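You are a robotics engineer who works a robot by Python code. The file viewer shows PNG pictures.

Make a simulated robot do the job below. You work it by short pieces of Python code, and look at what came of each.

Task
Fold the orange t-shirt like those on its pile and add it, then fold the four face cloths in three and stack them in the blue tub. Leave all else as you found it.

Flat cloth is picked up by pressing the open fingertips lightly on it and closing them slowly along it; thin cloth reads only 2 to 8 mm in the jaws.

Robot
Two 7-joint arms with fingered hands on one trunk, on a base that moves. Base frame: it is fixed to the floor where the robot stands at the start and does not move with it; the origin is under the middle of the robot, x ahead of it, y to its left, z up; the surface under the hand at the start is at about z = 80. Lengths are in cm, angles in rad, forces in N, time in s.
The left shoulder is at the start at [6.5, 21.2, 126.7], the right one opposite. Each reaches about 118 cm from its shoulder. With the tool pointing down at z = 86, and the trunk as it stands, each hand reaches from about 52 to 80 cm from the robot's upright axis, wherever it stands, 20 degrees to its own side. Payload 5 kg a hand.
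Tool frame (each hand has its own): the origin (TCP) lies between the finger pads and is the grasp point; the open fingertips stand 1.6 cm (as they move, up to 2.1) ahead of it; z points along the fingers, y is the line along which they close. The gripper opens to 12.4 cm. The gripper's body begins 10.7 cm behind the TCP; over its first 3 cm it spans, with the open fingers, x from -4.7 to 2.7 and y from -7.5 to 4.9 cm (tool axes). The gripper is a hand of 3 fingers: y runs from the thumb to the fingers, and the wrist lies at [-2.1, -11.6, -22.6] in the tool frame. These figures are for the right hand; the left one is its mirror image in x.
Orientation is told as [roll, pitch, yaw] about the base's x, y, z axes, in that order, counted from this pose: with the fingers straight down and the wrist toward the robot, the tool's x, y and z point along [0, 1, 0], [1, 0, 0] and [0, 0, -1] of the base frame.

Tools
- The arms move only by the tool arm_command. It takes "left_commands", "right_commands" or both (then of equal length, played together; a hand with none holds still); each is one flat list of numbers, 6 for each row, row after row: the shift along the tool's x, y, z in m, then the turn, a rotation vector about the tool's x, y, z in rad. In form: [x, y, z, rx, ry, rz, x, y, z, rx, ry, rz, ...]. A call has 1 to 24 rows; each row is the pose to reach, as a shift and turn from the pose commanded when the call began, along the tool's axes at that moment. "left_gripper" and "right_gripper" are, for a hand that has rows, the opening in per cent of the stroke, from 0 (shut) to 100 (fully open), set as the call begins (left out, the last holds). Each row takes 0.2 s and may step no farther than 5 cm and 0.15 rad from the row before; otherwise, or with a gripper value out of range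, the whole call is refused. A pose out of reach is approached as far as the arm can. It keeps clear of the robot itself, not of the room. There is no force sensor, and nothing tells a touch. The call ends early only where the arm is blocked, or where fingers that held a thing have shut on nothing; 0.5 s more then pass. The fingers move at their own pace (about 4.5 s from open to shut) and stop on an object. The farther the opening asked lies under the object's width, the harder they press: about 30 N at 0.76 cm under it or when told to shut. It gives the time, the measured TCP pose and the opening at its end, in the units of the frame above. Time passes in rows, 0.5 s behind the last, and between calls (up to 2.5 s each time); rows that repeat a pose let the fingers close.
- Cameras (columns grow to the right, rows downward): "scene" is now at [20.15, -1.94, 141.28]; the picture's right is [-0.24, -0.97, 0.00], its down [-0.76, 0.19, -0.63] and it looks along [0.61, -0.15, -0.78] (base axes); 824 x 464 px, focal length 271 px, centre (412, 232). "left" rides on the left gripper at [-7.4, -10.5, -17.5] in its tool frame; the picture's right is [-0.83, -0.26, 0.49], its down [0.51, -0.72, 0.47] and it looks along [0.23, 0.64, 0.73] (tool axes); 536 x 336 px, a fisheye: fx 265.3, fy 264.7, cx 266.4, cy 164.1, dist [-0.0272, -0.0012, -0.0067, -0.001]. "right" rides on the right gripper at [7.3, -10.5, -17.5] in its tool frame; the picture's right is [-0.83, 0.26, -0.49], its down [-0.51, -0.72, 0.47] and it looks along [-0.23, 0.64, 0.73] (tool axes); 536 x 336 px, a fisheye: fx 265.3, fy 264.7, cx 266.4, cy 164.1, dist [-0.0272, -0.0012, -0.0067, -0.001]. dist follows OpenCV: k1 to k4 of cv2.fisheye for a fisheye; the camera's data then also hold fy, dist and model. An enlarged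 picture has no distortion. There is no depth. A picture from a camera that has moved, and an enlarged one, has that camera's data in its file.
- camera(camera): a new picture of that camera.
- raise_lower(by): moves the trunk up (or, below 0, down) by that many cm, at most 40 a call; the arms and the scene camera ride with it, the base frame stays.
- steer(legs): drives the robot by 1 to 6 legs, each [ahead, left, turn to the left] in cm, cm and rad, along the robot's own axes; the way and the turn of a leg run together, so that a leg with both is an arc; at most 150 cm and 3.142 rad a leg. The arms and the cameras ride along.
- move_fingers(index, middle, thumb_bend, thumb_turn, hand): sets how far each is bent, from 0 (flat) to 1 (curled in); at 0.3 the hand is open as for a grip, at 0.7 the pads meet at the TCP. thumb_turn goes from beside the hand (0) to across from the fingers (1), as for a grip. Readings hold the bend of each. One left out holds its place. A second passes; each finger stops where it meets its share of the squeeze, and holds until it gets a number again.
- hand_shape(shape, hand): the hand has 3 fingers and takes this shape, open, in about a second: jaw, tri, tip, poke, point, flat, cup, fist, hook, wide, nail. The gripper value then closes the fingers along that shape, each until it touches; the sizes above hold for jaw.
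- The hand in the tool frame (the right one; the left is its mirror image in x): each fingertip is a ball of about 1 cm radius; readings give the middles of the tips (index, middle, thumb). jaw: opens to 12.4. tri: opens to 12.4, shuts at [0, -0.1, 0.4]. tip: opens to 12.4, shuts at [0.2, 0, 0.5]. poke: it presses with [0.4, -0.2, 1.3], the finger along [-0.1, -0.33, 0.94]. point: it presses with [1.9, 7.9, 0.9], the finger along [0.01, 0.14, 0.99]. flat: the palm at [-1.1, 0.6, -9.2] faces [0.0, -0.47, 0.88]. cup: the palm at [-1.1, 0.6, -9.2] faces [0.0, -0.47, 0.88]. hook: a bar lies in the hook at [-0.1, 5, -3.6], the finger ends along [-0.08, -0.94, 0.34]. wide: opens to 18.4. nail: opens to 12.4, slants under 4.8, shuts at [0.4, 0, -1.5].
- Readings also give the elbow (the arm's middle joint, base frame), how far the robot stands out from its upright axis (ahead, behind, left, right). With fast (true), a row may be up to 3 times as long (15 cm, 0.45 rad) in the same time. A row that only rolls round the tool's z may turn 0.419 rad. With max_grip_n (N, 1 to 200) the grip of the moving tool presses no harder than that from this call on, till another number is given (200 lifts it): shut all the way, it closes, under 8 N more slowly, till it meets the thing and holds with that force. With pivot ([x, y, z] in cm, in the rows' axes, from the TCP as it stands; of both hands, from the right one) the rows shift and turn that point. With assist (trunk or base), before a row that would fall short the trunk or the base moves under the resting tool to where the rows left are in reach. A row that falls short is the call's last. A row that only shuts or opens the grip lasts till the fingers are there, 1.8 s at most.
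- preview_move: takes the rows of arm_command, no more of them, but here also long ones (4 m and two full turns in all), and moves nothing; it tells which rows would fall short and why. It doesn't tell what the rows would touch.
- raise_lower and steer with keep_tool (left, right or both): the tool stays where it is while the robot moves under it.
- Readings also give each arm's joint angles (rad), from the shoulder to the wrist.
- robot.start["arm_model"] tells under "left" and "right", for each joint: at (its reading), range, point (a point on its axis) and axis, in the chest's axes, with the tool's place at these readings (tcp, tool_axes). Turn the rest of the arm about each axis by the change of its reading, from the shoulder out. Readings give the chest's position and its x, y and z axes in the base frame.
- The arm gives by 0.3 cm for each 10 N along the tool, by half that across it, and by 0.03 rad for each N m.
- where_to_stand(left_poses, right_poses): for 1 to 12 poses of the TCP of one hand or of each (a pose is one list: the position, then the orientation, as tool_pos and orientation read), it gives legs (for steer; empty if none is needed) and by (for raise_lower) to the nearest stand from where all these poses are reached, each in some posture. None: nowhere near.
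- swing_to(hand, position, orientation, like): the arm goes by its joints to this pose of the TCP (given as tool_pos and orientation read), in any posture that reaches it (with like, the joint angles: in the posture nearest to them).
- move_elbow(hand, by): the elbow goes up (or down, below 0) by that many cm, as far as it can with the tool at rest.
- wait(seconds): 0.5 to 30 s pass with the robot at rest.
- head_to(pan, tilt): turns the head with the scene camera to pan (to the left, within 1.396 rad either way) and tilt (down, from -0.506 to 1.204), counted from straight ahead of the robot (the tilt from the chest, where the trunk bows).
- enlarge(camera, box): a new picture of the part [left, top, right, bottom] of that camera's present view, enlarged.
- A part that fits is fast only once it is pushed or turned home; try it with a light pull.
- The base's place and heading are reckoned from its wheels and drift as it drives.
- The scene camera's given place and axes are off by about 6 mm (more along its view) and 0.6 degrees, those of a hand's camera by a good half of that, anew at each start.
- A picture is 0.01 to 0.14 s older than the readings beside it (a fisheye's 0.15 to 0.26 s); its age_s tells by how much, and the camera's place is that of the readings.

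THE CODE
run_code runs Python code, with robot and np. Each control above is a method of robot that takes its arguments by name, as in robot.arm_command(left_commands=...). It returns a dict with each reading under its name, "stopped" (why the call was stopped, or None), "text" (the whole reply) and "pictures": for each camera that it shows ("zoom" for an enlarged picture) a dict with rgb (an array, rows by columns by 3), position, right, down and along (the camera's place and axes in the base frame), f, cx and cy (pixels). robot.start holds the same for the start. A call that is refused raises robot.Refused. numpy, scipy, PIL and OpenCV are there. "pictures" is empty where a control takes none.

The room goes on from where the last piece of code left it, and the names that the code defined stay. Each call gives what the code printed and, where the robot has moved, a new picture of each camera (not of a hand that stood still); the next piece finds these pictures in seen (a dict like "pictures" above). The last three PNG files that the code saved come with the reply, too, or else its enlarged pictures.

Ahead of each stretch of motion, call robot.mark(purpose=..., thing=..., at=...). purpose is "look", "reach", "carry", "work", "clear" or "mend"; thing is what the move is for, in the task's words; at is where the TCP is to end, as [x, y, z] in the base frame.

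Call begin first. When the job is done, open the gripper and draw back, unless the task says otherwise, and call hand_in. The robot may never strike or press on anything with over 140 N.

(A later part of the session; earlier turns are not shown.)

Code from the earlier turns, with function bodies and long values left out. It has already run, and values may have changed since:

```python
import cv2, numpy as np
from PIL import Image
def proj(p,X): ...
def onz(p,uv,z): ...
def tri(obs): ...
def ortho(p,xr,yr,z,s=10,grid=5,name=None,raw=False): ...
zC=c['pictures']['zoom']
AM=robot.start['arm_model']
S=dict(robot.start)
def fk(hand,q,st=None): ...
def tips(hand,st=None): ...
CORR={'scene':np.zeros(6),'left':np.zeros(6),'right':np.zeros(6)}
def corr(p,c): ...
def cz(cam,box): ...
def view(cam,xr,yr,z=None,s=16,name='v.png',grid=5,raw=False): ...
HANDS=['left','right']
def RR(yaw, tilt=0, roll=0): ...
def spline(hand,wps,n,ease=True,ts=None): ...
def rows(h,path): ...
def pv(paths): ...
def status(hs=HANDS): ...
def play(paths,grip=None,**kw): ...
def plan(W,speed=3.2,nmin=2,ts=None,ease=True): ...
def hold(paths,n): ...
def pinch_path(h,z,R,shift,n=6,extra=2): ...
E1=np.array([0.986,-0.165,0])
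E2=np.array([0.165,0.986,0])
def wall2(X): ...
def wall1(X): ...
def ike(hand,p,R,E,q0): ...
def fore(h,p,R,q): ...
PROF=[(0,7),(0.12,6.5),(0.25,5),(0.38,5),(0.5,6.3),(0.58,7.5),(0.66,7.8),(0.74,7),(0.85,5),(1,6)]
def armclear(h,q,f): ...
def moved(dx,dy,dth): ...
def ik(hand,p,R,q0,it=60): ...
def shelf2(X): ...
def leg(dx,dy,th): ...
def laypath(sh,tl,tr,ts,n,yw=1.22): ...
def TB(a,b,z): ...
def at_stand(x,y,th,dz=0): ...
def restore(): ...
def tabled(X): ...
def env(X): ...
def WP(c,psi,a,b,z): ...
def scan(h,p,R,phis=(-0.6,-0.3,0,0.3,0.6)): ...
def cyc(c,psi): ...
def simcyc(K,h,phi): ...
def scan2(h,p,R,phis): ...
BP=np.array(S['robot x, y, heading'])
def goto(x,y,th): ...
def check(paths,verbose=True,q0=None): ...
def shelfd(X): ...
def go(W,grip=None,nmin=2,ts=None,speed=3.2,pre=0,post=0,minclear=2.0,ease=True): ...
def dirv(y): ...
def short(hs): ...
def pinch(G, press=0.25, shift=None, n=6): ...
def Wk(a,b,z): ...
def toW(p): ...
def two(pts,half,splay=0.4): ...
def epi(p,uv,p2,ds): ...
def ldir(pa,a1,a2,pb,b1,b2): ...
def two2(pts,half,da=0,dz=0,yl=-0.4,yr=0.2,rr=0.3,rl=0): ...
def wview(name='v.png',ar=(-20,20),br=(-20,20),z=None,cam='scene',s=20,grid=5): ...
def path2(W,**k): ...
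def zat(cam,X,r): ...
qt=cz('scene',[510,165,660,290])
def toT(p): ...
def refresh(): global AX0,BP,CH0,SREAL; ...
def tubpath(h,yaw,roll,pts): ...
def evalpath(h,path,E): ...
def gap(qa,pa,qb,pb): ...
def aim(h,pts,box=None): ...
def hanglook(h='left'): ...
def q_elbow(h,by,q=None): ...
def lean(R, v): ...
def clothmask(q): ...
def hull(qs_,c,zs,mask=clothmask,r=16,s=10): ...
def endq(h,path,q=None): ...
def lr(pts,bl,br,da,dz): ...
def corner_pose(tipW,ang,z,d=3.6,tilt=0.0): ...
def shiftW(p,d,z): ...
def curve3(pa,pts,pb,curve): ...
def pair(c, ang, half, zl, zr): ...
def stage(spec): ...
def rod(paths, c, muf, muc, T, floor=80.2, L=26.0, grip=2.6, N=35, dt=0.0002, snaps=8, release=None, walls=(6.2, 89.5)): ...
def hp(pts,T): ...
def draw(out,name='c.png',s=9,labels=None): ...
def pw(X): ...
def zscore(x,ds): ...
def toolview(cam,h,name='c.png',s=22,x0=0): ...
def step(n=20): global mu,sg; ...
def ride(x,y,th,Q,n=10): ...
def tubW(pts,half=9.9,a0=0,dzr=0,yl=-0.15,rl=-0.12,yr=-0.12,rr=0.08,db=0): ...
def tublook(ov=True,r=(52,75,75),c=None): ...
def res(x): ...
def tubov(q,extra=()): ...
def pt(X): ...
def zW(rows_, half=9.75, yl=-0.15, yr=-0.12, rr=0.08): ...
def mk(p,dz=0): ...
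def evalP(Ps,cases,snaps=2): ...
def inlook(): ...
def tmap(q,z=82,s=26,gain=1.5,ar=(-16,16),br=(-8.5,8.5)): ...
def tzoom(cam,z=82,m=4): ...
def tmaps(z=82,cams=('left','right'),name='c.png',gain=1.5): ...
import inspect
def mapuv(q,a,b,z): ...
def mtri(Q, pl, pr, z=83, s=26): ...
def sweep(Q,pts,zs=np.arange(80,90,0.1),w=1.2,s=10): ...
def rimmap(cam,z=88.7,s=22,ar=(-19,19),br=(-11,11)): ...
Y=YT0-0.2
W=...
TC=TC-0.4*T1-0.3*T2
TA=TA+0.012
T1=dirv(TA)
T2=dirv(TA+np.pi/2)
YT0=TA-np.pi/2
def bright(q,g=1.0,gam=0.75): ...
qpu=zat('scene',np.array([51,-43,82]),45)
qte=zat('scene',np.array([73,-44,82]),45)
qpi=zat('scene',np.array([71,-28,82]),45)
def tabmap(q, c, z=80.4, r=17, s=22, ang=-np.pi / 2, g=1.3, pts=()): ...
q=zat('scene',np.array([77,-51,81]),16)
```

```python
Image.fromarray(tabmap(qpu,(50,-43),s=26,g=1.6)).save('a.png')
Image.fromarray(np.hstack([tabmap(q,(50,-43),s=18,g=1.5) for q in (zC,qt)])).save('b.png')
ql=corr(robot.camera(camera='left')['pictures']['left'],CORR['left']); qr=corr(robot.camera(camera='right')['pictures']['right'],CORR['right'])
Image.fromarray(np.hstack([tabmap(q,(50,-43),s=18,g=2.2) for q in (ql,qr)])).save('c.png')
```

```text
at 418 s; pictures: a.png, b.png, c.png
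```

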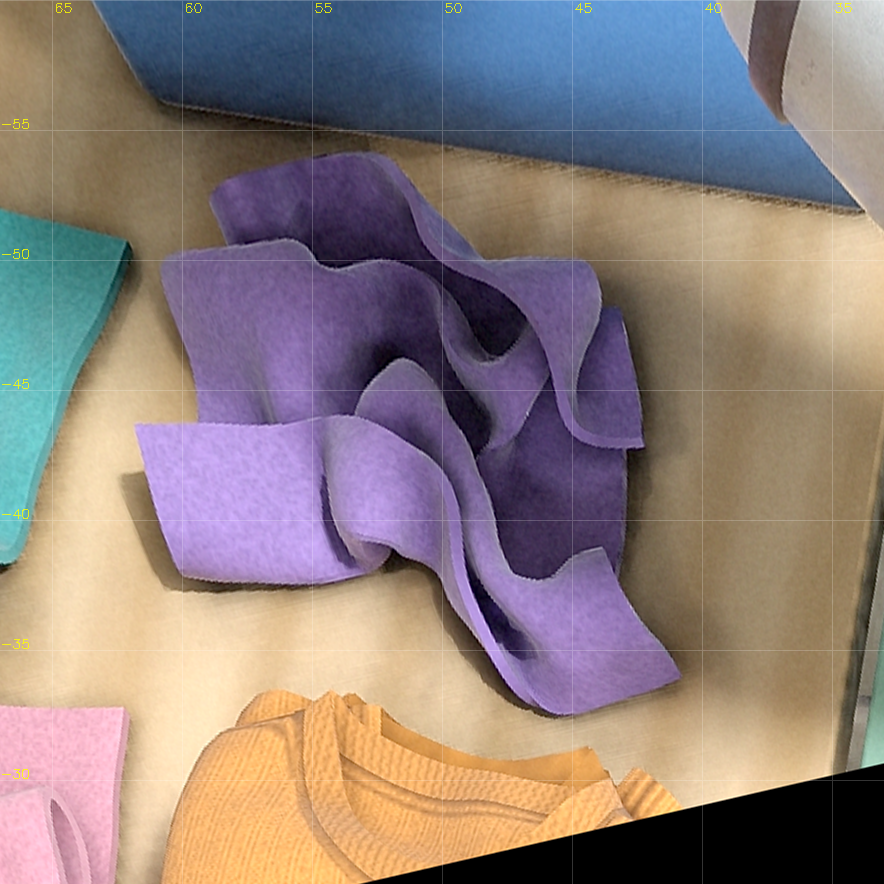

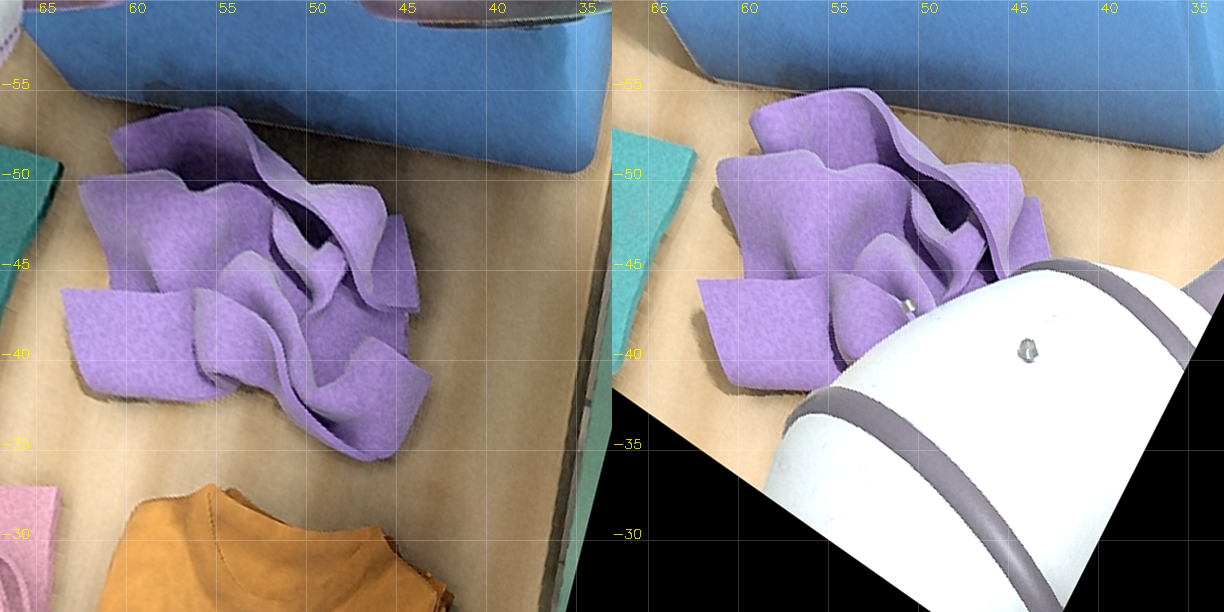

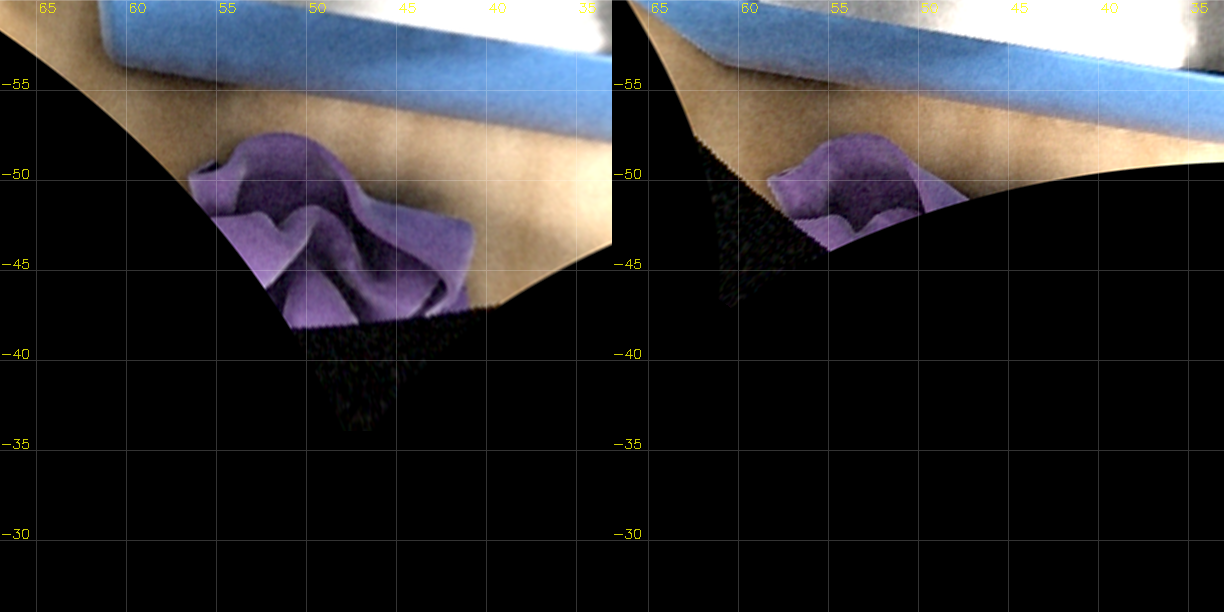

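```python
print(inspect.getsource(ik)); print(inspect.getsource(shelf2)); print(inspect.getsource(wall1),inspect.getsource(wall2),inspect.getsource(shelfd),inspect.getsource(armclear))
def reach(h,p,R,n=20):
    q=np.array(S[h+'_joint angles']); P=spline(h,[(np.array(p,float),R)],n)
    for pp_,RR_ in P: q,e=ik(h,pp_,RR_,q)
    _,_,Pj,_=fk(h,q); t=robot.preview_move(**{h+'_commands':rows(h,P)})['text']
    return 'err %.2f'%e,q.round(2),Pj[3].round(0),'shR %.1f shL %.1f tab %.1f'%(armclear(h,q,shelf2),armclear(h,q,shelfd),armclear(h,q,tabled)),[l[:230] for l in t.split('\n') if 'fingertips' not in l]
T1c=np.array([62.1,-50.6])
for y in(-2.15,-2.35,-2.5,-2.67):
    print(y,reach('right',np.r_[T1c-5.5*dirv(-2.67),81.7],RR(y)))
print(S['chest position'],S['trunk travel left (down, up)'])
```

```text
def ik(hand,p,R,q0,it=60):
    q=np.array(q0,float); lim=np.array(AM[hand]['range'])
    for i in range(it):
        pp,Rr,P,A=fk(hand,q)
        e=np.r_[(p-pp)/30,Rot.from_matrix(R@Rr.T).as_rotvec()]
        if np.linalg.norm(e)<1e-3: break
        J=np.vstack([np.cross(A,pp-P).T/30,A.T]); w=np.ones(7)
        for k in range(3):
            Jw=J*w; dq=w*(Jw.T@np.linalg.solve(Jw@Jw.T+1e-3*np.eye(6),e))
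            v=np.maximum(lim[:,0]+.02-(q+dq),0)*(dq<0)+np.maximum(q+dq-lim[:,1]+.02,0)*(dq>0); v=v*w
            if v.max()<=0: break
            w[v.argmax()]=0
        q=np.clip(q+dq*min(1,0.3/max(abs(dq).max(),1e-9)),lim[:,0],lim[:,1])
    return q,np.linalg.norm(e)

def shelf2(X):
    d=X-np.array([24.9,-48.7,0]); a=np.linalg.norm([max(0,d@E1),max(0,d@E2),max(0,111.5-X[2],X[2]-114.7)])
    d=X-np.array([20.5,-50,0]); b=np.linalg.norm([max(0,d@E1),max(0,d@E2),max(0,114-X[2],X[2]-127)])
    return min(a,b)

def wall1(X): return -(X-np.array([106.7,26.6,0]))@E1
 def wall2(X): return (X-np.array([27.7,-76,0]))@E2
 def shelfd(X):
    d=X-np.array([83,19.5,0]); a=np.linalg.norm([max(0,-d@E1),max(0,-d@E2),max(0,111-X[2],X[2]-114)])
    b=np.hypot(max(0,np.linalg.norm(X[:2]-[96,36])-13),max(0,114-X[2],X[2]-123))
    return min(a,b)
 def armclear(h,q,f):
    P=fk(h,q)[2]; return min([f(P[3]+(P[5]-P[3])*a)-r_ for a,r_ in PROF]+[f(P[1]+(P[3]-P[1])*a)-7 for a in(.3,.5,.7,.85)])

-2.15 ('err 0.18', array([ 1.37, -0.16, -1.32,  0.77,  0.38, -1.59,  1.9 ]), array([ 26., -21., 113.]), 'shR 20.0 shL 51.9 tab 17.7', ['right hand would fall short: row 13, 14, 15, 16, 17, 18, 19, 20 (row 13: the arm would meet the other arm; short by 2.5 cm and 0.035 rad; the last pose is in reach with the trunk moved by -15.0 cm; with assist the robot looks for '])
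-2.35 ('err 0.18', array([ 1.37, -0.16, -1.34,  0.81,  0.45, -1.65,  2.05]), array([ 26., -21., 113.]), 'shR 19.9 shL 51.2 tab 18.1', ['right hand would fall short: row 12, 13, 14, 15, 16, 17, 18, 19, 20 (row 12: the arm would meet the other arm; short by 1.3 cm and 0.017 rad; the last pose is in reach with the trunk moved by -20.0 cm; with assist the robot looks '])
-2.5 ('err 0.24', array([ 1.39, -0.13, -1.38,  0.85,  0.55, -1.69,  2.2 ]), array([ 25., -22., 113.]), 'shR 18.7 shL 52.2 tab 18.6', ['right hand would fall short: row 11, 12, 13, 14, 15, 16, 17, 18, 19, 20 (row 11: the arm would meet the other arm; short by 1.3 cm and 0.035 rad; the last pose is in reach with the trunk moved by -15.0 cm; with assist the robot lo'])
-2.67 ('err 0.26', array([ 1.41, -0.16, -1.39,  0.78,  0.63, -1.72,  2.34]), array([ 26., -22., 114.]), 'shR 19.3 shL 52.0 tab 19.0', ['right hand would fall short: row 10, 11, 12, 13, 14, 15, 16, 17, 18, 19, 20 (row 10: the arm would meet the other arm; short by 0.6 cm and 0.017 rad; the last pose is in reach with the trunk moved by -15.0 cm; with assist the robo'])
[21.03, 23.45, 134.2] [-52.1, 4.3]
at 418 s; pictures: scene
```

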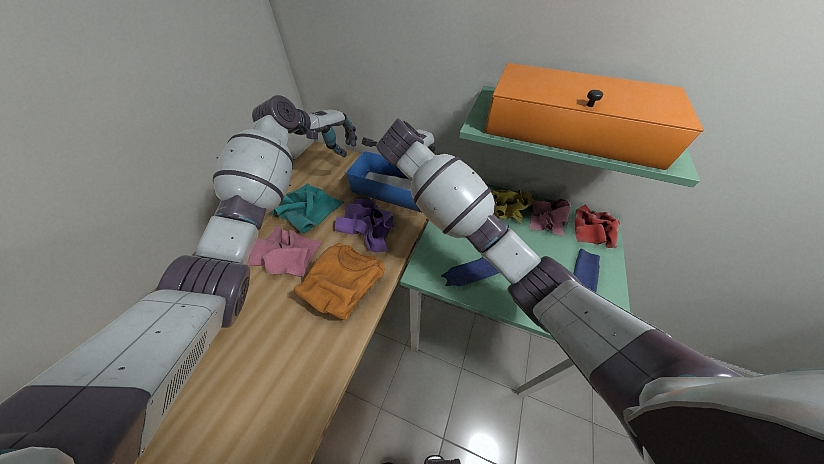

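```python
print(S['stands out'],E1,E2,PROF); print(AM['left']['range'],AM['right']['range'])
print([fk(h,np.array(S[h+'_joint angles']))[2][1] for h in HANDS])
```

```text
[102.0, 26.0, 40.0, 40.0] [ 0.99 -0.17  0.  ] [0.17 0.99 0.  ] [(0, 7), (0.12, 6.5), (0.25, 5), (0.38, 5), (0.5, 6.3), (0.58, 7.5), (0.66, 7.8), (0.74, 7), (0.85, 5), (1, 6)]
[[-1.15192, 2.96706], [-0.19, 2.56563], [-2.56563, 2.56563], [0.03491, 2.51327], [-2.86234, 2.86234], [-1.77, 1.77], [-3.00197, 3.00197]] [[-1.15192, 2.96706], [-0.19, 2.56563], [-2.56563, 2.56563], [0.03491, 2.51327], [-2.86234, 2.86234], [-1.77, 1.77], [-3.00197, 3.00197]]
[array([ 41.62,  28.73, 133.65]), array([  1.72,  14.55, 133.64])]
at 418 s; pictures: none, as the robot has not moved
```

```python
refresh()
qR=np.array(S['right_joint angles']); qL=np.array(S['left_joint angles'])
def best(h,p,R,q0,zs=(92,100,110)):
    out=[]
    sh=fk(h,q0)[2][1]
    for z in zs:
        E=np.r_[(sh[:2]+np.array(p)[:2])/2,z]
        q,e,El=ike(h,np.array(p,float),R,E,q0)
        if e<0.4: out.append((round(min(armclear(h,q,shelf2),armclear(h,q,shelfd),armclear(h,q,tabled)),1),q,El))
    return max(out,key=lambda x:x[0]) if out else (None,None,None)
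for d,th,dz in[(0,-1.224,-8),(0,-1.224,-15),(8,-1.224,0),(8,-1.224,-6),(6,-1.0,0),(6,-1.0,-6),(10,-1.1,-4),(0,-0.95,-5)]:
    c=np.array(BP[:2])-d*E2[:2]; at_stand(c[0],c[1],th,dz)
    r=[best('right',np.r_[T1c-5.5*dirv(-2.67),81.7],RR(y),qR)[0] for y in(-2.3,-2.6)]
    t=[best('right',TB(-9,b,z),RR(YT0-0.12,tl,0.08),qR)[0] for b,z,tl in((4.8,114,.35),(4.9,104,.33),(-3.7,97,.22),(3.2,90,-.12),(-.4,86.5,0))]
    l=[best('left',TB(10,b,z),RR(YT0-0.15,tl,-.1),qL)[0] for b,z,tl in((4.8,114,.35),(-3.7,97,.22),(3.2,90,-.12),(-.4,86.5,0))]+[best('left',[85,-53,81.5],RR(-1.1),qL)[0]]
    print((d,th,dz),'T1',r,'tubR',t,'L',l); restore()
```

```text
(0, -1.224, -8) T1 [None, None] tubR [None, np.float64(3.5), np.float64(4.1), np.float64(0.9), np.float64(3.7)] L [np.float64(15.7), np.float64(16.4), np.float64(15.2), np.float64(15.2), np.float64(9.0)]
(0, -1.224, -15) T1 [None, None] tubR [None, np.float64(1.0), np.float64(1.6), np.float64(-0.8), np.float64(2.7)] L [np.float64(13.2), np.float64(12.3), np.float64(10.8), np.float64(10.2), np.float64(8.0)]
(8, -1.224, 0) T1 [None, None] tubR [None, np.float64(5.1), np.float64(3.6), np.float64(0.4), np.float64(4.7)] L [np.float64(15.4), np.float64(15.2), np.float64(14.3), np.float64(14.2), np.float64(11.0)]
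(8, -1.224, -6) T1 [None, None] tubR [None, np.float64(1.7), np.float64(2.2), np.float64(-2.6), np.float64(2.2)] L [np.float64(12.7), np.float64(11.2), np.float64(10.0), np.float64(9.4), np.float64(6.9)]
(6, -1.0, 0) T1 [np.float64(13.0), np.float64(16.7)] tubR [np.float64(7.7), np.float64(3.8), np.float64(3.8), np.float64(-0.9), np.float64(4.1)] L [np.float64(18.0), np.float64(20.8), np.float64(20.0), np.float64(19.1), np.float64(14.5)]
(6, -1.0, -6) T1 [np.float64(9.8), np.float64(14.4)] tubR [None, np.float64(1.0), np.float64(1.9), np.float64(-3.2), np.float64(0.3)] L [np.float64(15.2), np.float64(16.5), np.float64(15.5), np.float64(15.6), np.float64(11.6)]
(10, -1.1, -4) T1 [np.float64(9.8), None] tubR [None, np.float64(1.4), np.float64(1.7), None, np.float64(1.7)] L [np.float64(13.2), np.float64(12.5), np.float64(11.4), np.float64(11.1), np.float64(8.9)]
(0, -0.95, -5) T1 [None, np.float64(16.7)] tubR [np.float64(7.0), np.float64(2.4), np.float64(2.8), np.float64(-0.3), np.float64(2.1)] L [np.float64(20.8), np.float64(27.0), np.float64(25.2), None, np.float64(15.7)]
at 418 s; pictures: none, as the robot has not moved
```

```python
c=np.array(BP[:2])-6*E2[:2]
ride(c[0],c[1],-1.0,{'left':qL,'right':qR})
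at_stand(c[0],c[1],-1.0,0)
print([best('right',TB(-9,b,z),RR(YT0-0.12,tl,0.08),qR)[0] for b,z,tl in((4.8,114,.35),(4.9,105,.33),(-3.7,97.5,.28),(3.2,91,.2),(-.4,87.3,0.1),(3.2,96,.25),(-3.7,102,.3),(-.4,92,0.2))])
restore()
```

```text
left {'shL': 17.0, 'shR': 34.8, 'tab': 11.6, 'wall': 5.4} end tcp [ 78.5 -55.6  96.1] elbow [ 67.8   1.8 104.7]
right {'shL': 63.0, 'shR': 6.8, 'tab': 10.6, 'wall': 15.1} end tcp [ 53.8 -58.7  95.1] elbow [ 11.9 -27.6  99.2]
[np.float64(7.7), np.float64(4.0), np.float64(4.1), np.float64(5.1), np.float64(4.9), np.float64(4.9), np.float64(4.6), np.float64(4.9)]
at 418 s; pictures: none, as the robot has not moved
```

```python
robot.mark(purpose='reach',thing='teal face cloth',at=[54,-58,95])
goto(c[0],c[1],-1.0); refresh(); short(HANDS)
qte=zat('scene',np.array([70,-46,82]),45); Image.fromarray(bright(qte,1.2)).save('a.png')
```

```text
None [19.42, 19.42, -1.009]
left [ 78.61 -55.45  95.93] lag 0.00 open 2.75 tips y [2.23, 2.43, -2.42] z [96.21 96.01 94.84] elbow [67.81, 2.01, 104.69]
right [ 53.83 -58.7   94.9 ] lag 0.00 open 0.23 tips y [1.18, 1.16, -1.33] z [94.72 94.64 94.22] elbow [11.91, -27.5, 99.19]
at 420 s; pictures: scene, right, left, a.png
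```

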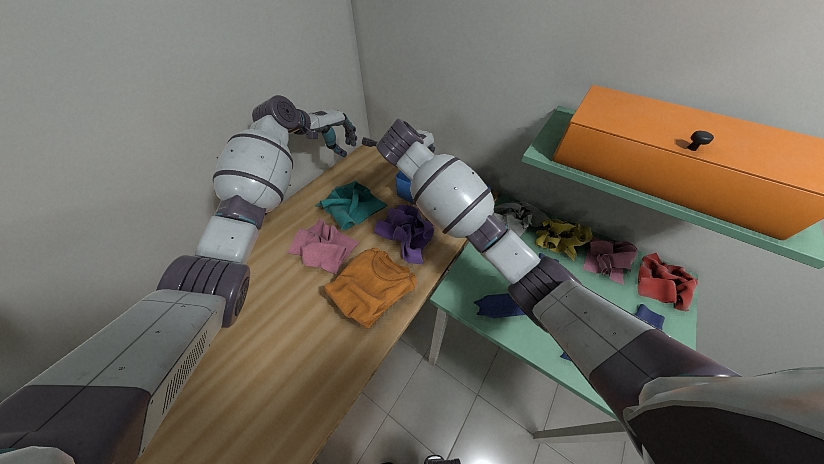

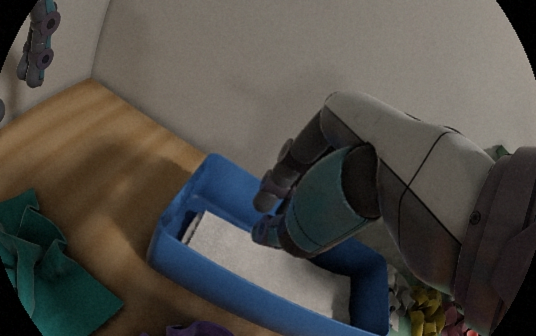

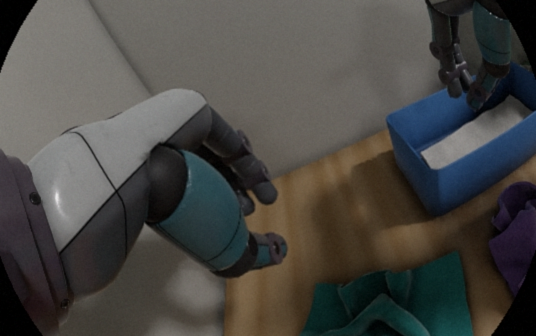

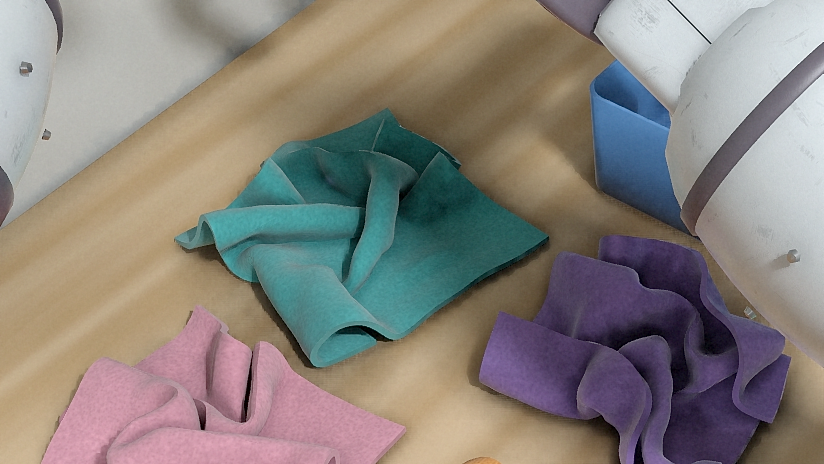

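```python
ql=cz('left',[290,215,490,333]); qr=cz('right',[3,170,163,333])
Image.fromarray(np.hstack([tabmap(q,(72,-49),r=13,s=24,g=2.2) for q in (ql,qr)])).save('b.png')
Image.fromarray(tabmap(qte,(72,-49),r=13,s=24,g=1.4)).save('a.png')
Image.fromarray(bright(ql,2.2)).save('c.png')
```

```text
at 420 s; pictures: b.png, a.png, c.png
```

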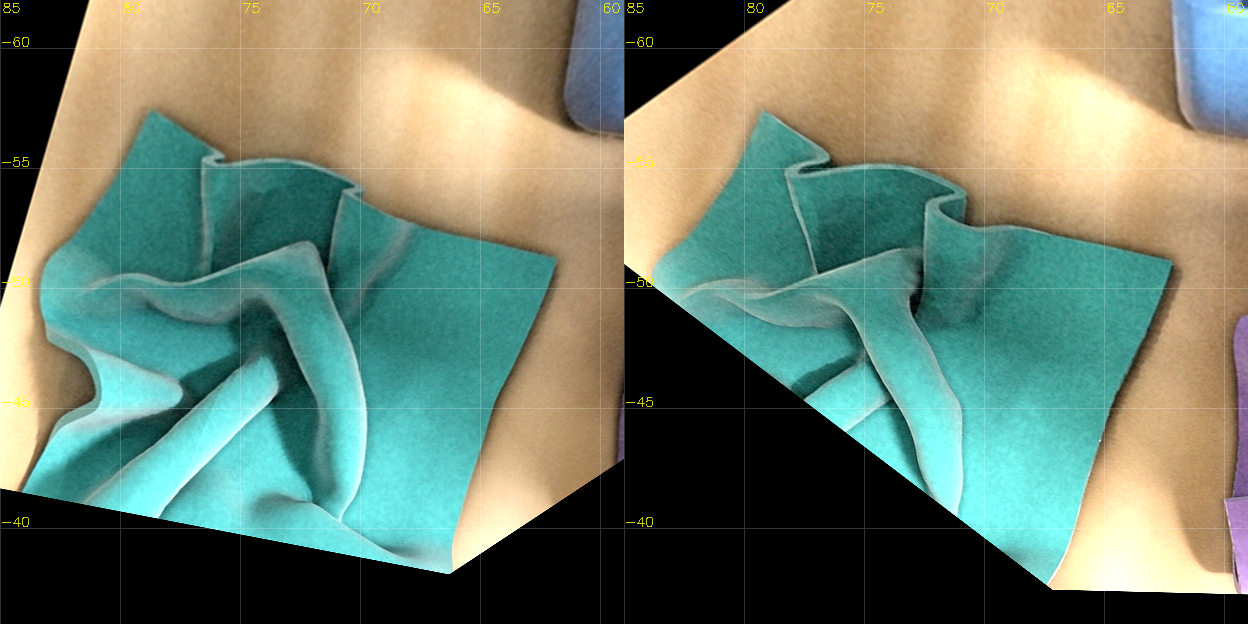

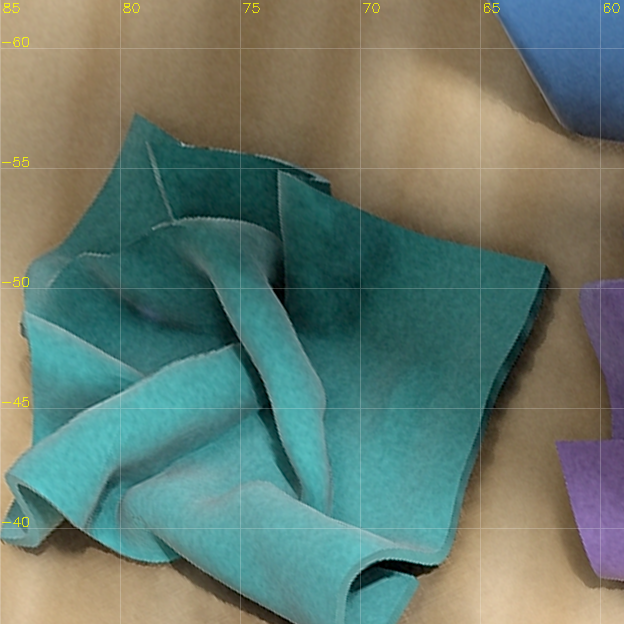

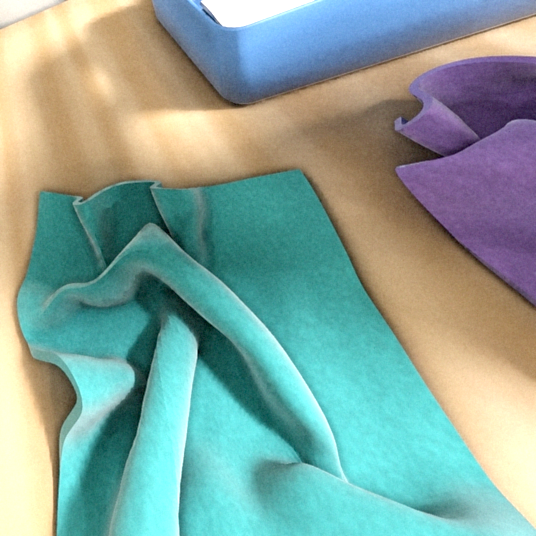

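```python
T1c=np.array([62.0,-51.1]); T4c=np.array([78.9,-57.3])
yR=-2.5; pR=np.array([66.6,-48.45])
W={'right':[([60,-52,93],RR(-2.0,0.15,0.03)),(np.r_[pR,85.0],RR(yR))],'left':[([82,-53,104],RR(-1.6,0.3,-0.05)),([83,-52,108],RR(-1.6,0.3,-0.05))]}
pp=plan(W); check(pp); print(pv(pp))
pp2={'right':pp['right']+[(np.r_[pR,81.7],RR(yR))],'left':pp['left']+[pp['left'][-1]]}; print(pv(pp2))
```

```text
right err 0.317 shL 52.6 shR 10.7 tab 8.1 wall 14.7 q [ 1.65 -0.07 -1.91  0.78  1.22 -1.69  2.42] elbow [ 34.11 -30.75 123.1 ]
left err 0.001 shL 12.8 shR 50.7 tab 17.8 wall 3.6 q [ 1.19  0.34 -0.35  1.27  0.9  -1.17 -0.33] elbow [ 71.97   3.31 108.08]
arm gap 2.4
every row is in reach
every row is in reach
at 420 s; pictures: scene
```

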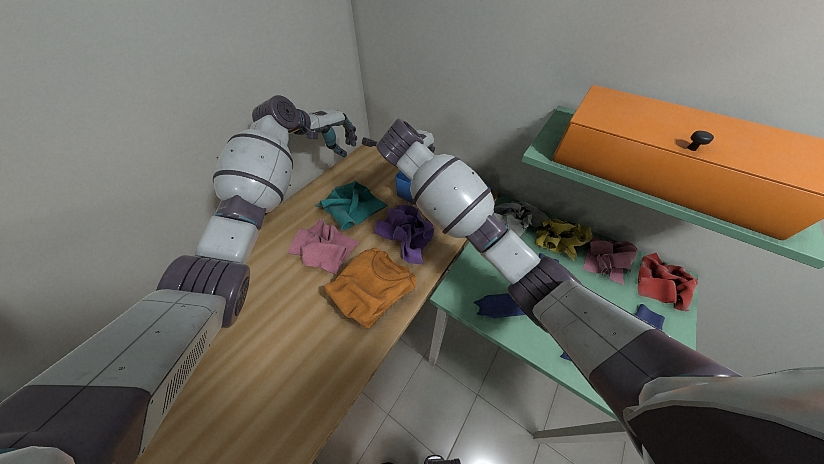

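```python
def trace(h,path,q=None):
    q=np.array(S[h+'_joint angles'] if q is None else q)
    for p,R in path:
        q,e=ik(h,p,R,q); P=fk(h,q)[2]; print(np.round(p,0),'e %.2f'%e,q.round(2),P[3].round(0),'shR %.1f tab %.1f'%(armclear(h,q,shelf2),armclear(h,q,tabled)))
    return q
trace('right',pp['right'])
for z in (100,110,120): print(ike('right',np.r_[pR,81.7],RR(yR),np.array([35,-22,z]),qR))
# worst case: the whole elbow circle at mid-way and at the end
for p,R in (pp['right'][2],pp['right'][4],pp['right'][-1]):
    cs=[]
    for E in ([10,-30,100],[10,-40,110],[20,-40,120],[30,-30,130]):
        q,e,El=ike('right',p,R,np.array(E),qR); cs.append((round(e,1),El.round(0),round(armclear('right',q,shelf2),1)))
    print(cs)
```

```text
[ 55. -58.  95.] e 0.00 [ 0.97  0.23 -0.67  1.57 -0.24 -1.65  1.18] [ 14. -27.  99.] shR 10.7 tab 10.6
[ 56. -56.  95.] e 0.00 [ 0.98  0.18 -0.67  1.55 -0.27 -1.71  1.22] [ 16. -26.  99.] shR 12.7 tab 10.7
[ 57. -55.  94.] e 0.00 [ 0.88 -0.06 -0.42  1.5  -0.58 -1.68  1.06] [ 23. -18.  96.] shR 19.3 tab 8.1
[ 59. -53.  93.] e 0.10 [ 0.89 -0.06 -0.47  1.45 -0.58 -1.68  1.19] [ 23. -18.  96.] shR 20.6 tab 8.3
[ 61. -51.  92.] e 0.19 [ 0.91 -0.06 -0.5   1.38 -0.54 -1.68  1.34] [ 24. -18.  97.] shR 21.5 tab 8.7
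[ 63. -50.  91.] e 0.27 [ 0.95 -0.06 -0.55  1.28 -0.46 -1.68  1.51] [ 25. -19.  98.] shR 22.2 tab 9.7
[ 64. -49.  89.] e 0.32 [ 1.05 -0.06 -0.65  1.09 -0.28 -1.68  1.72] [ 27. -22. 101.] shR 20.4 tab 12.9
[ 65. -49.  87.] e 0.00 [ 1.71  0.   -1.93  0.96  1.19 -1.69  2.42] [ 32. -33. 125.] shR 12.9 tab 22.0
[ 66. -49.  86.] e 0.00 [ 1.68 -0.04 -1.92  0.86  1.21 -1.69  2.42] [ 33. -32. 124.] shR 13.9 tab 20.9
[ 67. -48.  85.] e 0.00 [ 1.65 -0.07 -1.91  0.78  1.22 -1.69  2.42] [ 34. -31. 123.] shR 14.9 tab 20.1
(array([ 1.49, -0.08, -1.6 ,  0.7 ,  0.87, -1.75,  2.34]), np.float64(0.08670853523145537), array([ 33.69, -28.64, 116.85]))
(array([ 1.49, -0.08, -1.6 ,  0.7 ,  0.87, -1.75,  2.34]), np.float64(0.05294126022632399), array([ 33.69, -28.67, 116.91]))
(array([ 1.57, -0.09, -1.81,  0.7 ,  1.09, -1.68,  2.38]), np.float64(0.03370934355352327), array([ 34.44, -29.19, 119.54]))
[(np.float64(0.1), array([ 20., -23.,  98.]), np.float64(16.8)), (np.float64(0.2), array([ 20., -23.,  98.]), np.float64(16.6)), (np.float64(0.2), array([ 20., -23.,  98.]), np.float64(16.7)), (np.float64(0.1), array([ 20., -23.,  98.]), np.float64(16.9))]
[(np.float64(2.2), array([ 28., -16.,  98.]), np.float64(24.3)), (np.float64(2.2), array([ 28., -16.,  98.]), np.float64(24.3)), (np.float64(2.2), array([ 28., -16.,  98.]), np.float64(24.3)), (np.float64(2.2), array([ 28., -16.,  98.]), np.float64(24.3))]
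[(np.float64(0.1), array([ 33., -31., 121.]), np.float64(13.6)), (np.float64(0.1), array([ 33., -31., 121.]), np.float64(13.5)), (np.float64(0.1), array([ 33., -31., 121.]), np.float64(13.6)), (np.float64(0.0), array([ 36., -30., 127.]), np.float64(17.6))]
at 420 s; pictures: none, as the robot has not moved
```

```python
qR=np.array(S['right_joint angles'])
qe,e,El=ike('right',np.r_[pR,89.0],RR(yR,0.1,0.05),np.array([34,-28,122]),np.array([1.65,-0.07,-1.91,0.78,1.22,-1.69,2.42])); print(qe,e,El)
def jtrace(h,q0,q1,n=10):
    out=[]
    for s in np.linspace(0,1,n+1)[1:]:
        q=q0+(q1-q0)*s; p,R,P,A=fk(h,q); out.append((p,R)); print(p.round(1),'z-axis',R[:,2].round(2),'elbow',P[3].round(0),'shR %.1f tab %.1f'%(armclear(h,q,shelf2),armclear(h,q,tabled)))
    return out
jp=jtrace('right',qR,qe)
trace('right',jp)
```

```text
[ 1.72 -0.08 -1.97  0.85  1.23 -1.75  2.49] 0.01631452084904047 [ 34.84 -30.84 125.91]
[ 60.2 -54.2  92.8] z-axis [ 0.09 -0.15 -0.98] elbow [ 15. -29. 101.] shR 12.4 tab 12.7
[ 64.9 -49.8  90.7] z-axis [ 0.11 -0.05 -0.99] elbow [ 18. -30. 103.] shR 12.4 tab 14.9
[ 68.2 -45.9  88.7] z-axis [ 0.11  0.02 -0.99] elbow [ 21. -30. 106.] shR 11.3 tab 17.3
[ 70.1 -42.9  86.9] z-axis [ 0.08  0.08 -0.99] elbow [ 23. -31. 108.] shR 10.5 tab 19.8
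[ 70.9 -41.1  85.4] z-axis [ 0.06  0.11 -0.99] elbow [ 26. -31. 111.] shR 10.2 tab 20.4
[ 70.8 -40.4  84.4] z-axis [ 0.03  0.12 -0.99] elbow [ 28. -32. 114.] shR 10.3 tab 20.7
[ 70.2 -41.   84.1] z-axis [-0.   0.1 -1. ] elbow [ 30. -32. 117.] shR 10.8 tab 20.2
[ 69.1 -42.7  84.7] z-axis [-0.02  0.05 -1.  ] elbow [ 32. -32. 120.] shR 12.1 tab 20.2
[ 67.9 -45.2  86.3] z-axis [-0.04 -0.01 -1.  ] elbow [ 33. -31. 123.] shR 14.0 tab 20.9
[ 66.6 -48.5  89. ] z-axis [-0.05 -0.1  -0.99] elbow [ 35. -31. 126.] shR 16.3 tab 22.6
[ 60. -54.  93.] e 0.00 [ 0.98  0.16 -0.67  1.52 -0.17 -1.6   1.18] [ 17. -26.  99.] shR 14.1 tab 10.3
[ 65. -50.  91.] e 0.00 [ 0.98  0.06 -0.68  1.44 -0.15 -1.62  1.21] [ 21. -23.  99.] shR 18.7 tab 10.3
[ 68. -46.  89.] e 0.00 [ 0.98 -0.02 -0.68  1.37 -0.15 -1.66  1.25] [ 24. -21.  99.] shR 21.7 tab 10.5
[ 70. -43.  87.] e 0.00 [ 0.99 -0.09 -0.68  1.29 -0.16 -1.7   1.31] [ 27. -20.  99.] shR 23.7 tab 11.0
[ 71. -41.  85.] e 0.06 [ 1.03 -0.09 -0.76  1.21 -0.08 -1.7   1.43] [ 27. -21. 101.] shR 23.0 tab 12.1
[ 71. -40.  84.] e 0.00 [ 1.43  0.06 -1.47  1.15  0.67 -1.68  1.96] [ 28. -32. 114.] shR 10.1 tab 20.7
[ 70. -41.  84.] e 0.00 [ 1.53  0.02 -1.64  1.07  0.86 -1.68  2.11] [ 30. -32. 118.] shR 10.8 tab 20.2
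[ 69. -43.  85.] e 0.00 [ 1.62 -0.02 -1.8   1.    1.04 -1.68  2.25] [ 32. -32. 122.] shR 12.7 tab 20.2
[ 68. -45.  86.] e 0.00 [ 1.7  -0.07 -1.97  0.92  1.21 -1.67  2.38] [ 34. -31. 125.] shR 15.4 tab 20.9
[ 67. -48.  89.] e 0.00 [ 1.78 -0.12 -2.13  0.85  1.39 -1.68  2.51] [ 36. -30. 128.] shR 18.1 tab 22.6
at 420 s; pictures: none, as the robot has not moved
```

```python
Wr=[(np.r_[p[:2],z],R) for (p,R),z in zip([jp[i] for i in (1,3,5,7)],(93.5,92,90.5,89))]+[(np.r_[pR,86.5],RR(yR))]
Wl=[([80.5,-54,101],RR(-1.6,0.3,-0.08)),([82,-53,106],RR(-1.6,0.3,-0.05)),([82.5,-52.5,108],RR(-1.6,0.3,-0.05)),([82.5,-52.5,108],RR(-1.6,0.3,-0.05)),([82.5,-52.5,108],RR(-1.6,0.3,-0.05))]
robot.mark(purpose='reach',thing='teal face cloth',at=[*pR,81.7])
go({'right':Wr,'left':Wl},grip={'right':40,'left':30},ts=[1,2,3,4,5],nmin=12); status(['right'])
qs,q=aim('right',[np.r_[T1c,80.3]])
```

```text
right err 0.222 shL 46.8 shR 11.3 tab 10.7 wall 14.7 q [ 1.64 -0.05 -1.81  0.81  1.14 -1.74  2.41] elbow [ 33.31 -31.3  122.68]
left err 0.001 shL 13.2 shR 50.7 tab 17.8 wall 4.0 q [ 1.19  0.33 -0.35  1.27  0.89 -1.17 -0.32] elbow [ 71.73   2.93 108.13]
arm gap -0.2
right pos [66.63, -48.47, 86.71] lag [ 0.03 -0.02  0.21] rot [-0.4  0.  -0.1] open 4.47 elbow [32.41, -27.0, 112.32] q [ 1.35 -0.09 -1.1   0.81  0.34 -1.96  2.17]
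   tips [[0.75, 3.38, 0.53], [-1.54, 3.36, 0.46], [-0.01, -3.52, 0.36]] z [86.19 86.26 86.34] bend [0.54, 0.54, 0.56, 1.0]
at 424 s; pictures: scene, right, left, c.png, a.png
```

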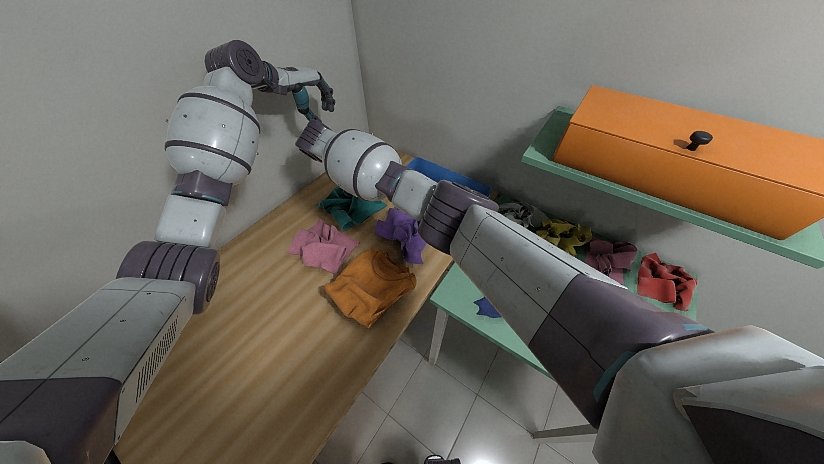

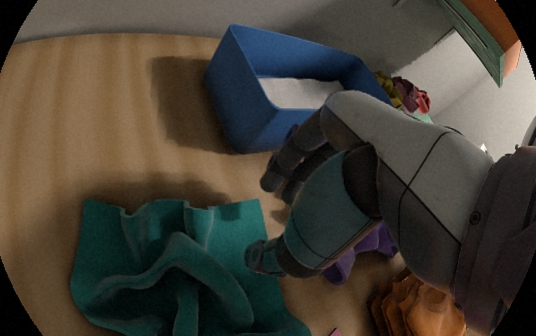

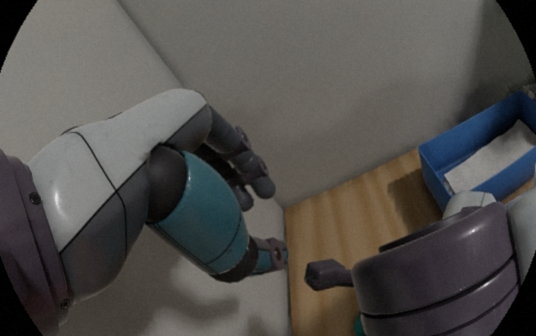

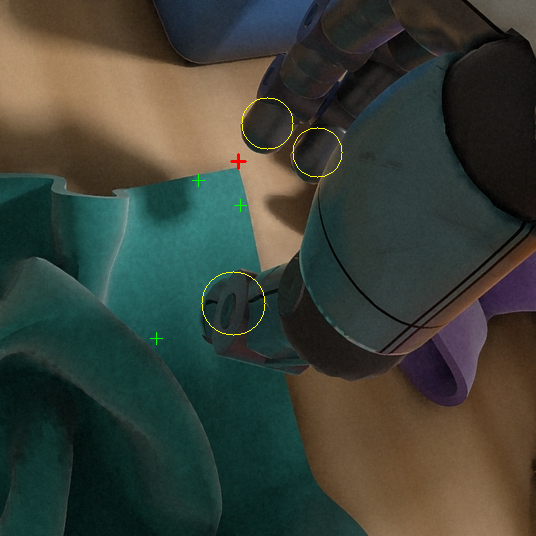

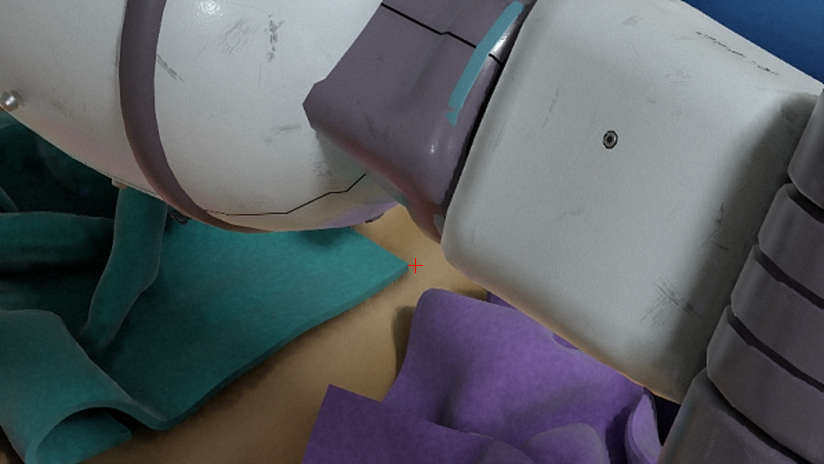

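```python
for h in HANDS: AM[h]['range'][5]=[-2.0,2.0]
pR=np.array([67.15,-47.85])
r=play(plan({'right':[(np.r_[pR,81.75],RR(yR))]},nmin=4),grip={'right':41}); short(['right'])
qs,q=aim('right',[np.r_[T1c,80.3]])
```

```text
right [ 67.16 -47.88  82.18] lag 0.43 open 4.81 tips y [3.49, 3.55, -3.52] z [81.71 81.71 81.81] elbow [33.71, -26.61, 113.4]
at 425 s; pictures: scene, right, c.png, a.png
```

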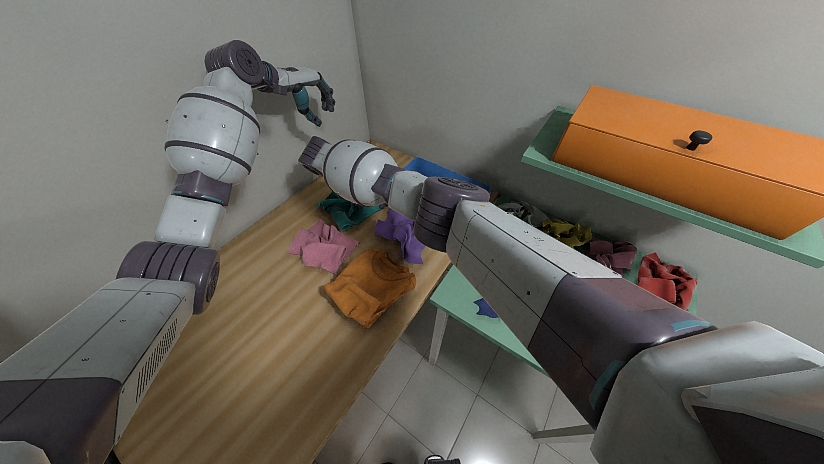

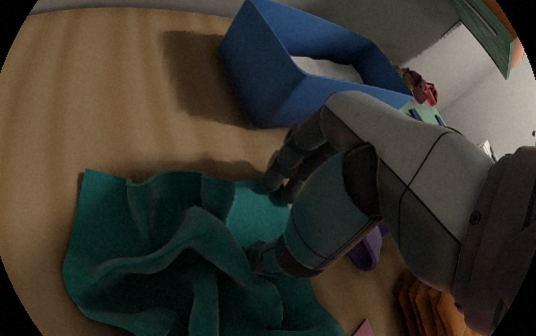

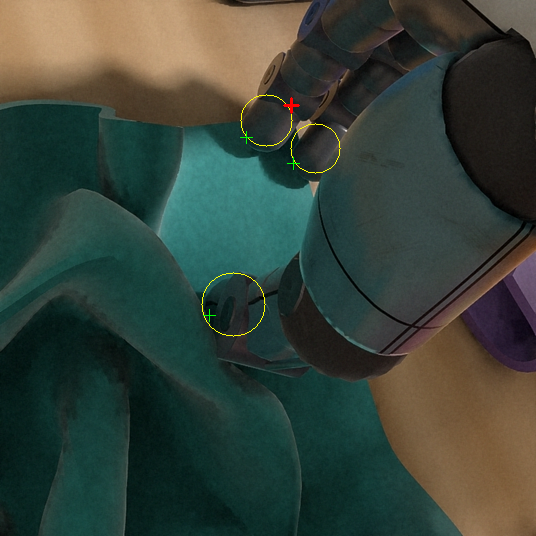

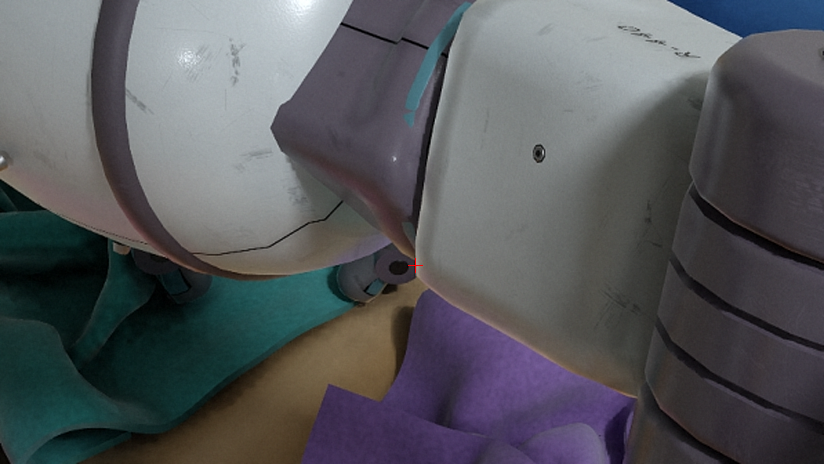

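```python
r=play({'right':pinch_path('right',81.65,RR(yR),np.zeros(2),n=7,extra=2)},grip={'right':0}); short(['right'])
q=cz('right',[190,130,350,290]); Image.fromarray(bright(q,1.8)).save('c.png')
qs=zat('scene',np.r_[pR,82],22); Image.fromarray(bright(qs,1.4)).save('a.png')
```

```text
right [ 67.23 -47.87  82.18] lag 0.53 open 0.0 tips y [0.17, 0.38, -0.81] z [81.72 81.7  81.92] elbow [33.71, -27.11, 114.2]
at 429 s; pictures: scene, right, c.png, a.png
```

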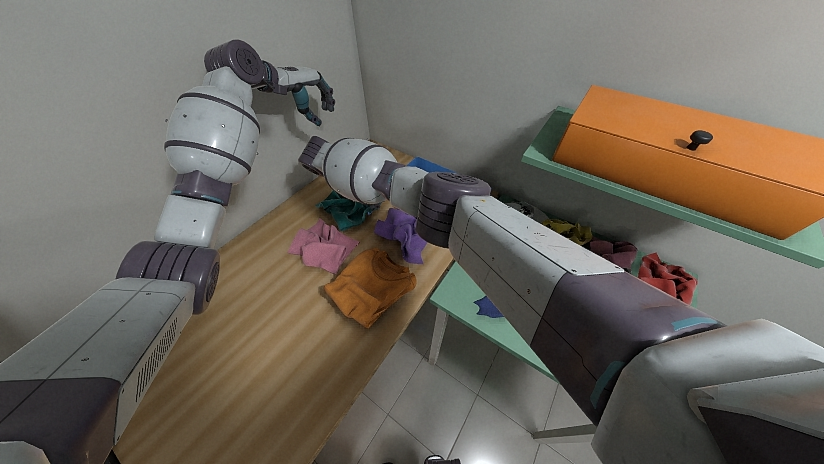

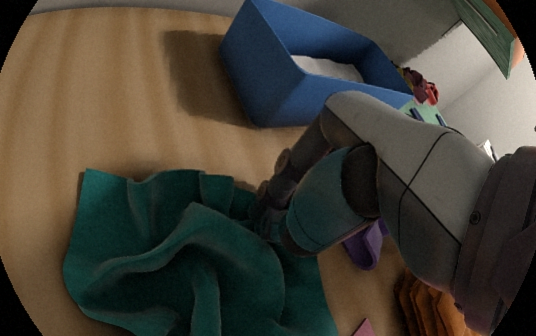

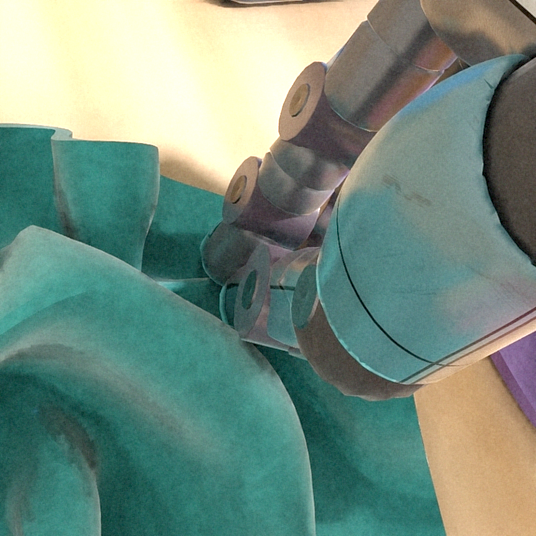

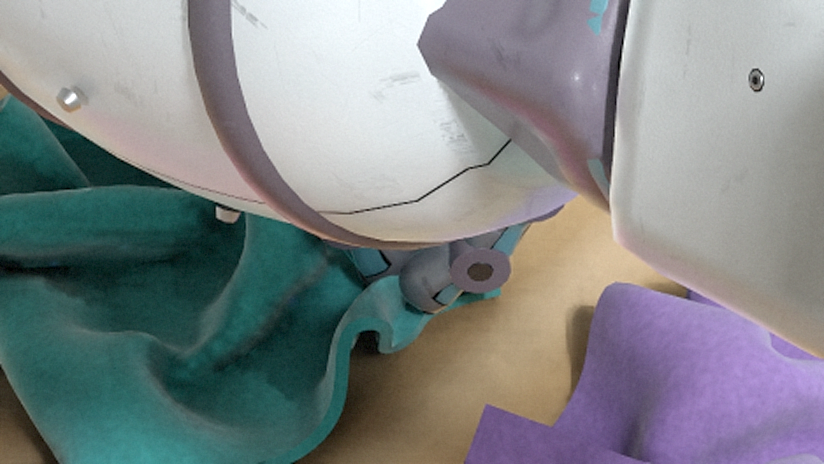

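```python
qs=zat('scene',np.r_[pR,81.3],9); Image.fromarray(bright(qs,1.8)).save('a.png')
q=cz('right',[225,185,295,255]); Image.fromarray(bright(q,2.2)).save('c.png'); status(['right'])
```

```text
right pos [67.23, -47.87, 82.18] lag [ 0.08 -0.02  0.53] rot [-0.2  0.4 -0.2] open 0.0 elbow [33.71, -27.11, 114.2] q [ 1.42 -0.1  -1.37  0.7   0.62 -1.82  2.27]
   tips [[0.89, 0.17, 0.46], [-1.5, 0.38, 0.47], [-0.11, -0.81, 0.26]] z [81.72 81.7  81.92] bend [0.71, 0.71, 0.7, 1.0]
at 429 s; pictures: a.png, c.png
```

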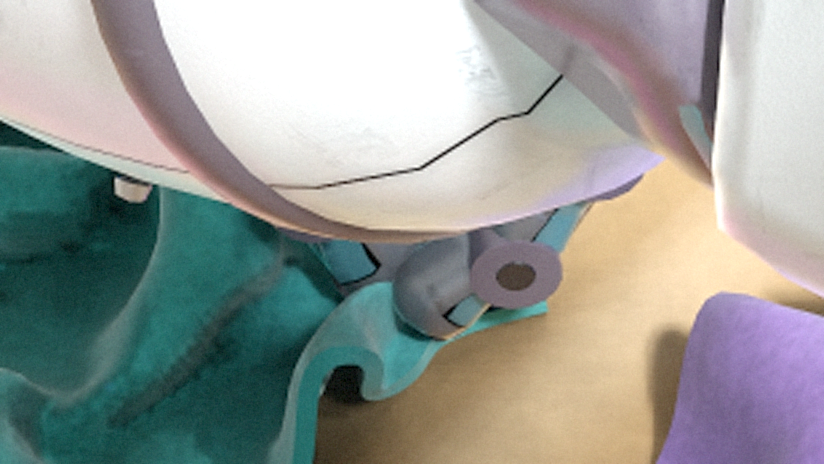

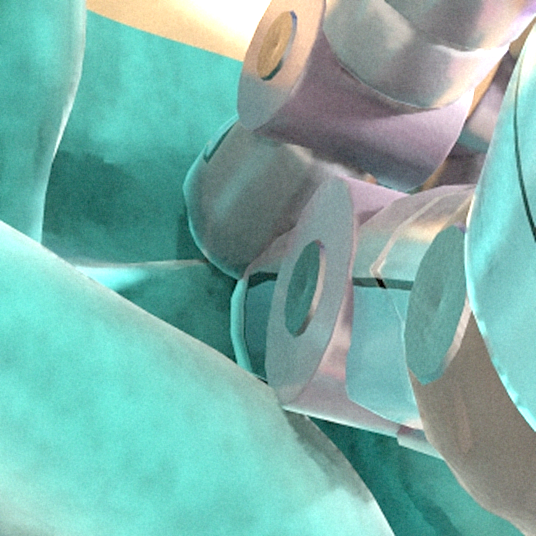

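```python
robot.mark(purpose='mend',thing='teal face cloth',at=[*pR,81.6])
r=play(hold(plan({'right':[(np.r_[pR,83.2],RR(yR,0.03))]},nmin=3),6),grip={'right':46}); short(['right'])
qs,q=aim('right',[np.r_[T1c,80.3]])
Image.fromarray(tabmap(q,(67,-48),r=9,s=36,g=2.0,pts=tips('right'))).save('b.png')
```

```text
right [ 67.13 -47.85  83.25] lag 0.05 open 5.65 tips y [3.74, 3.73, -4.02] z [82.95 82.87 82.75] elbow [33.9, -27.81, 115.8]
at 432 s; pictures: scene, right, c.png, a.png, b.png
```

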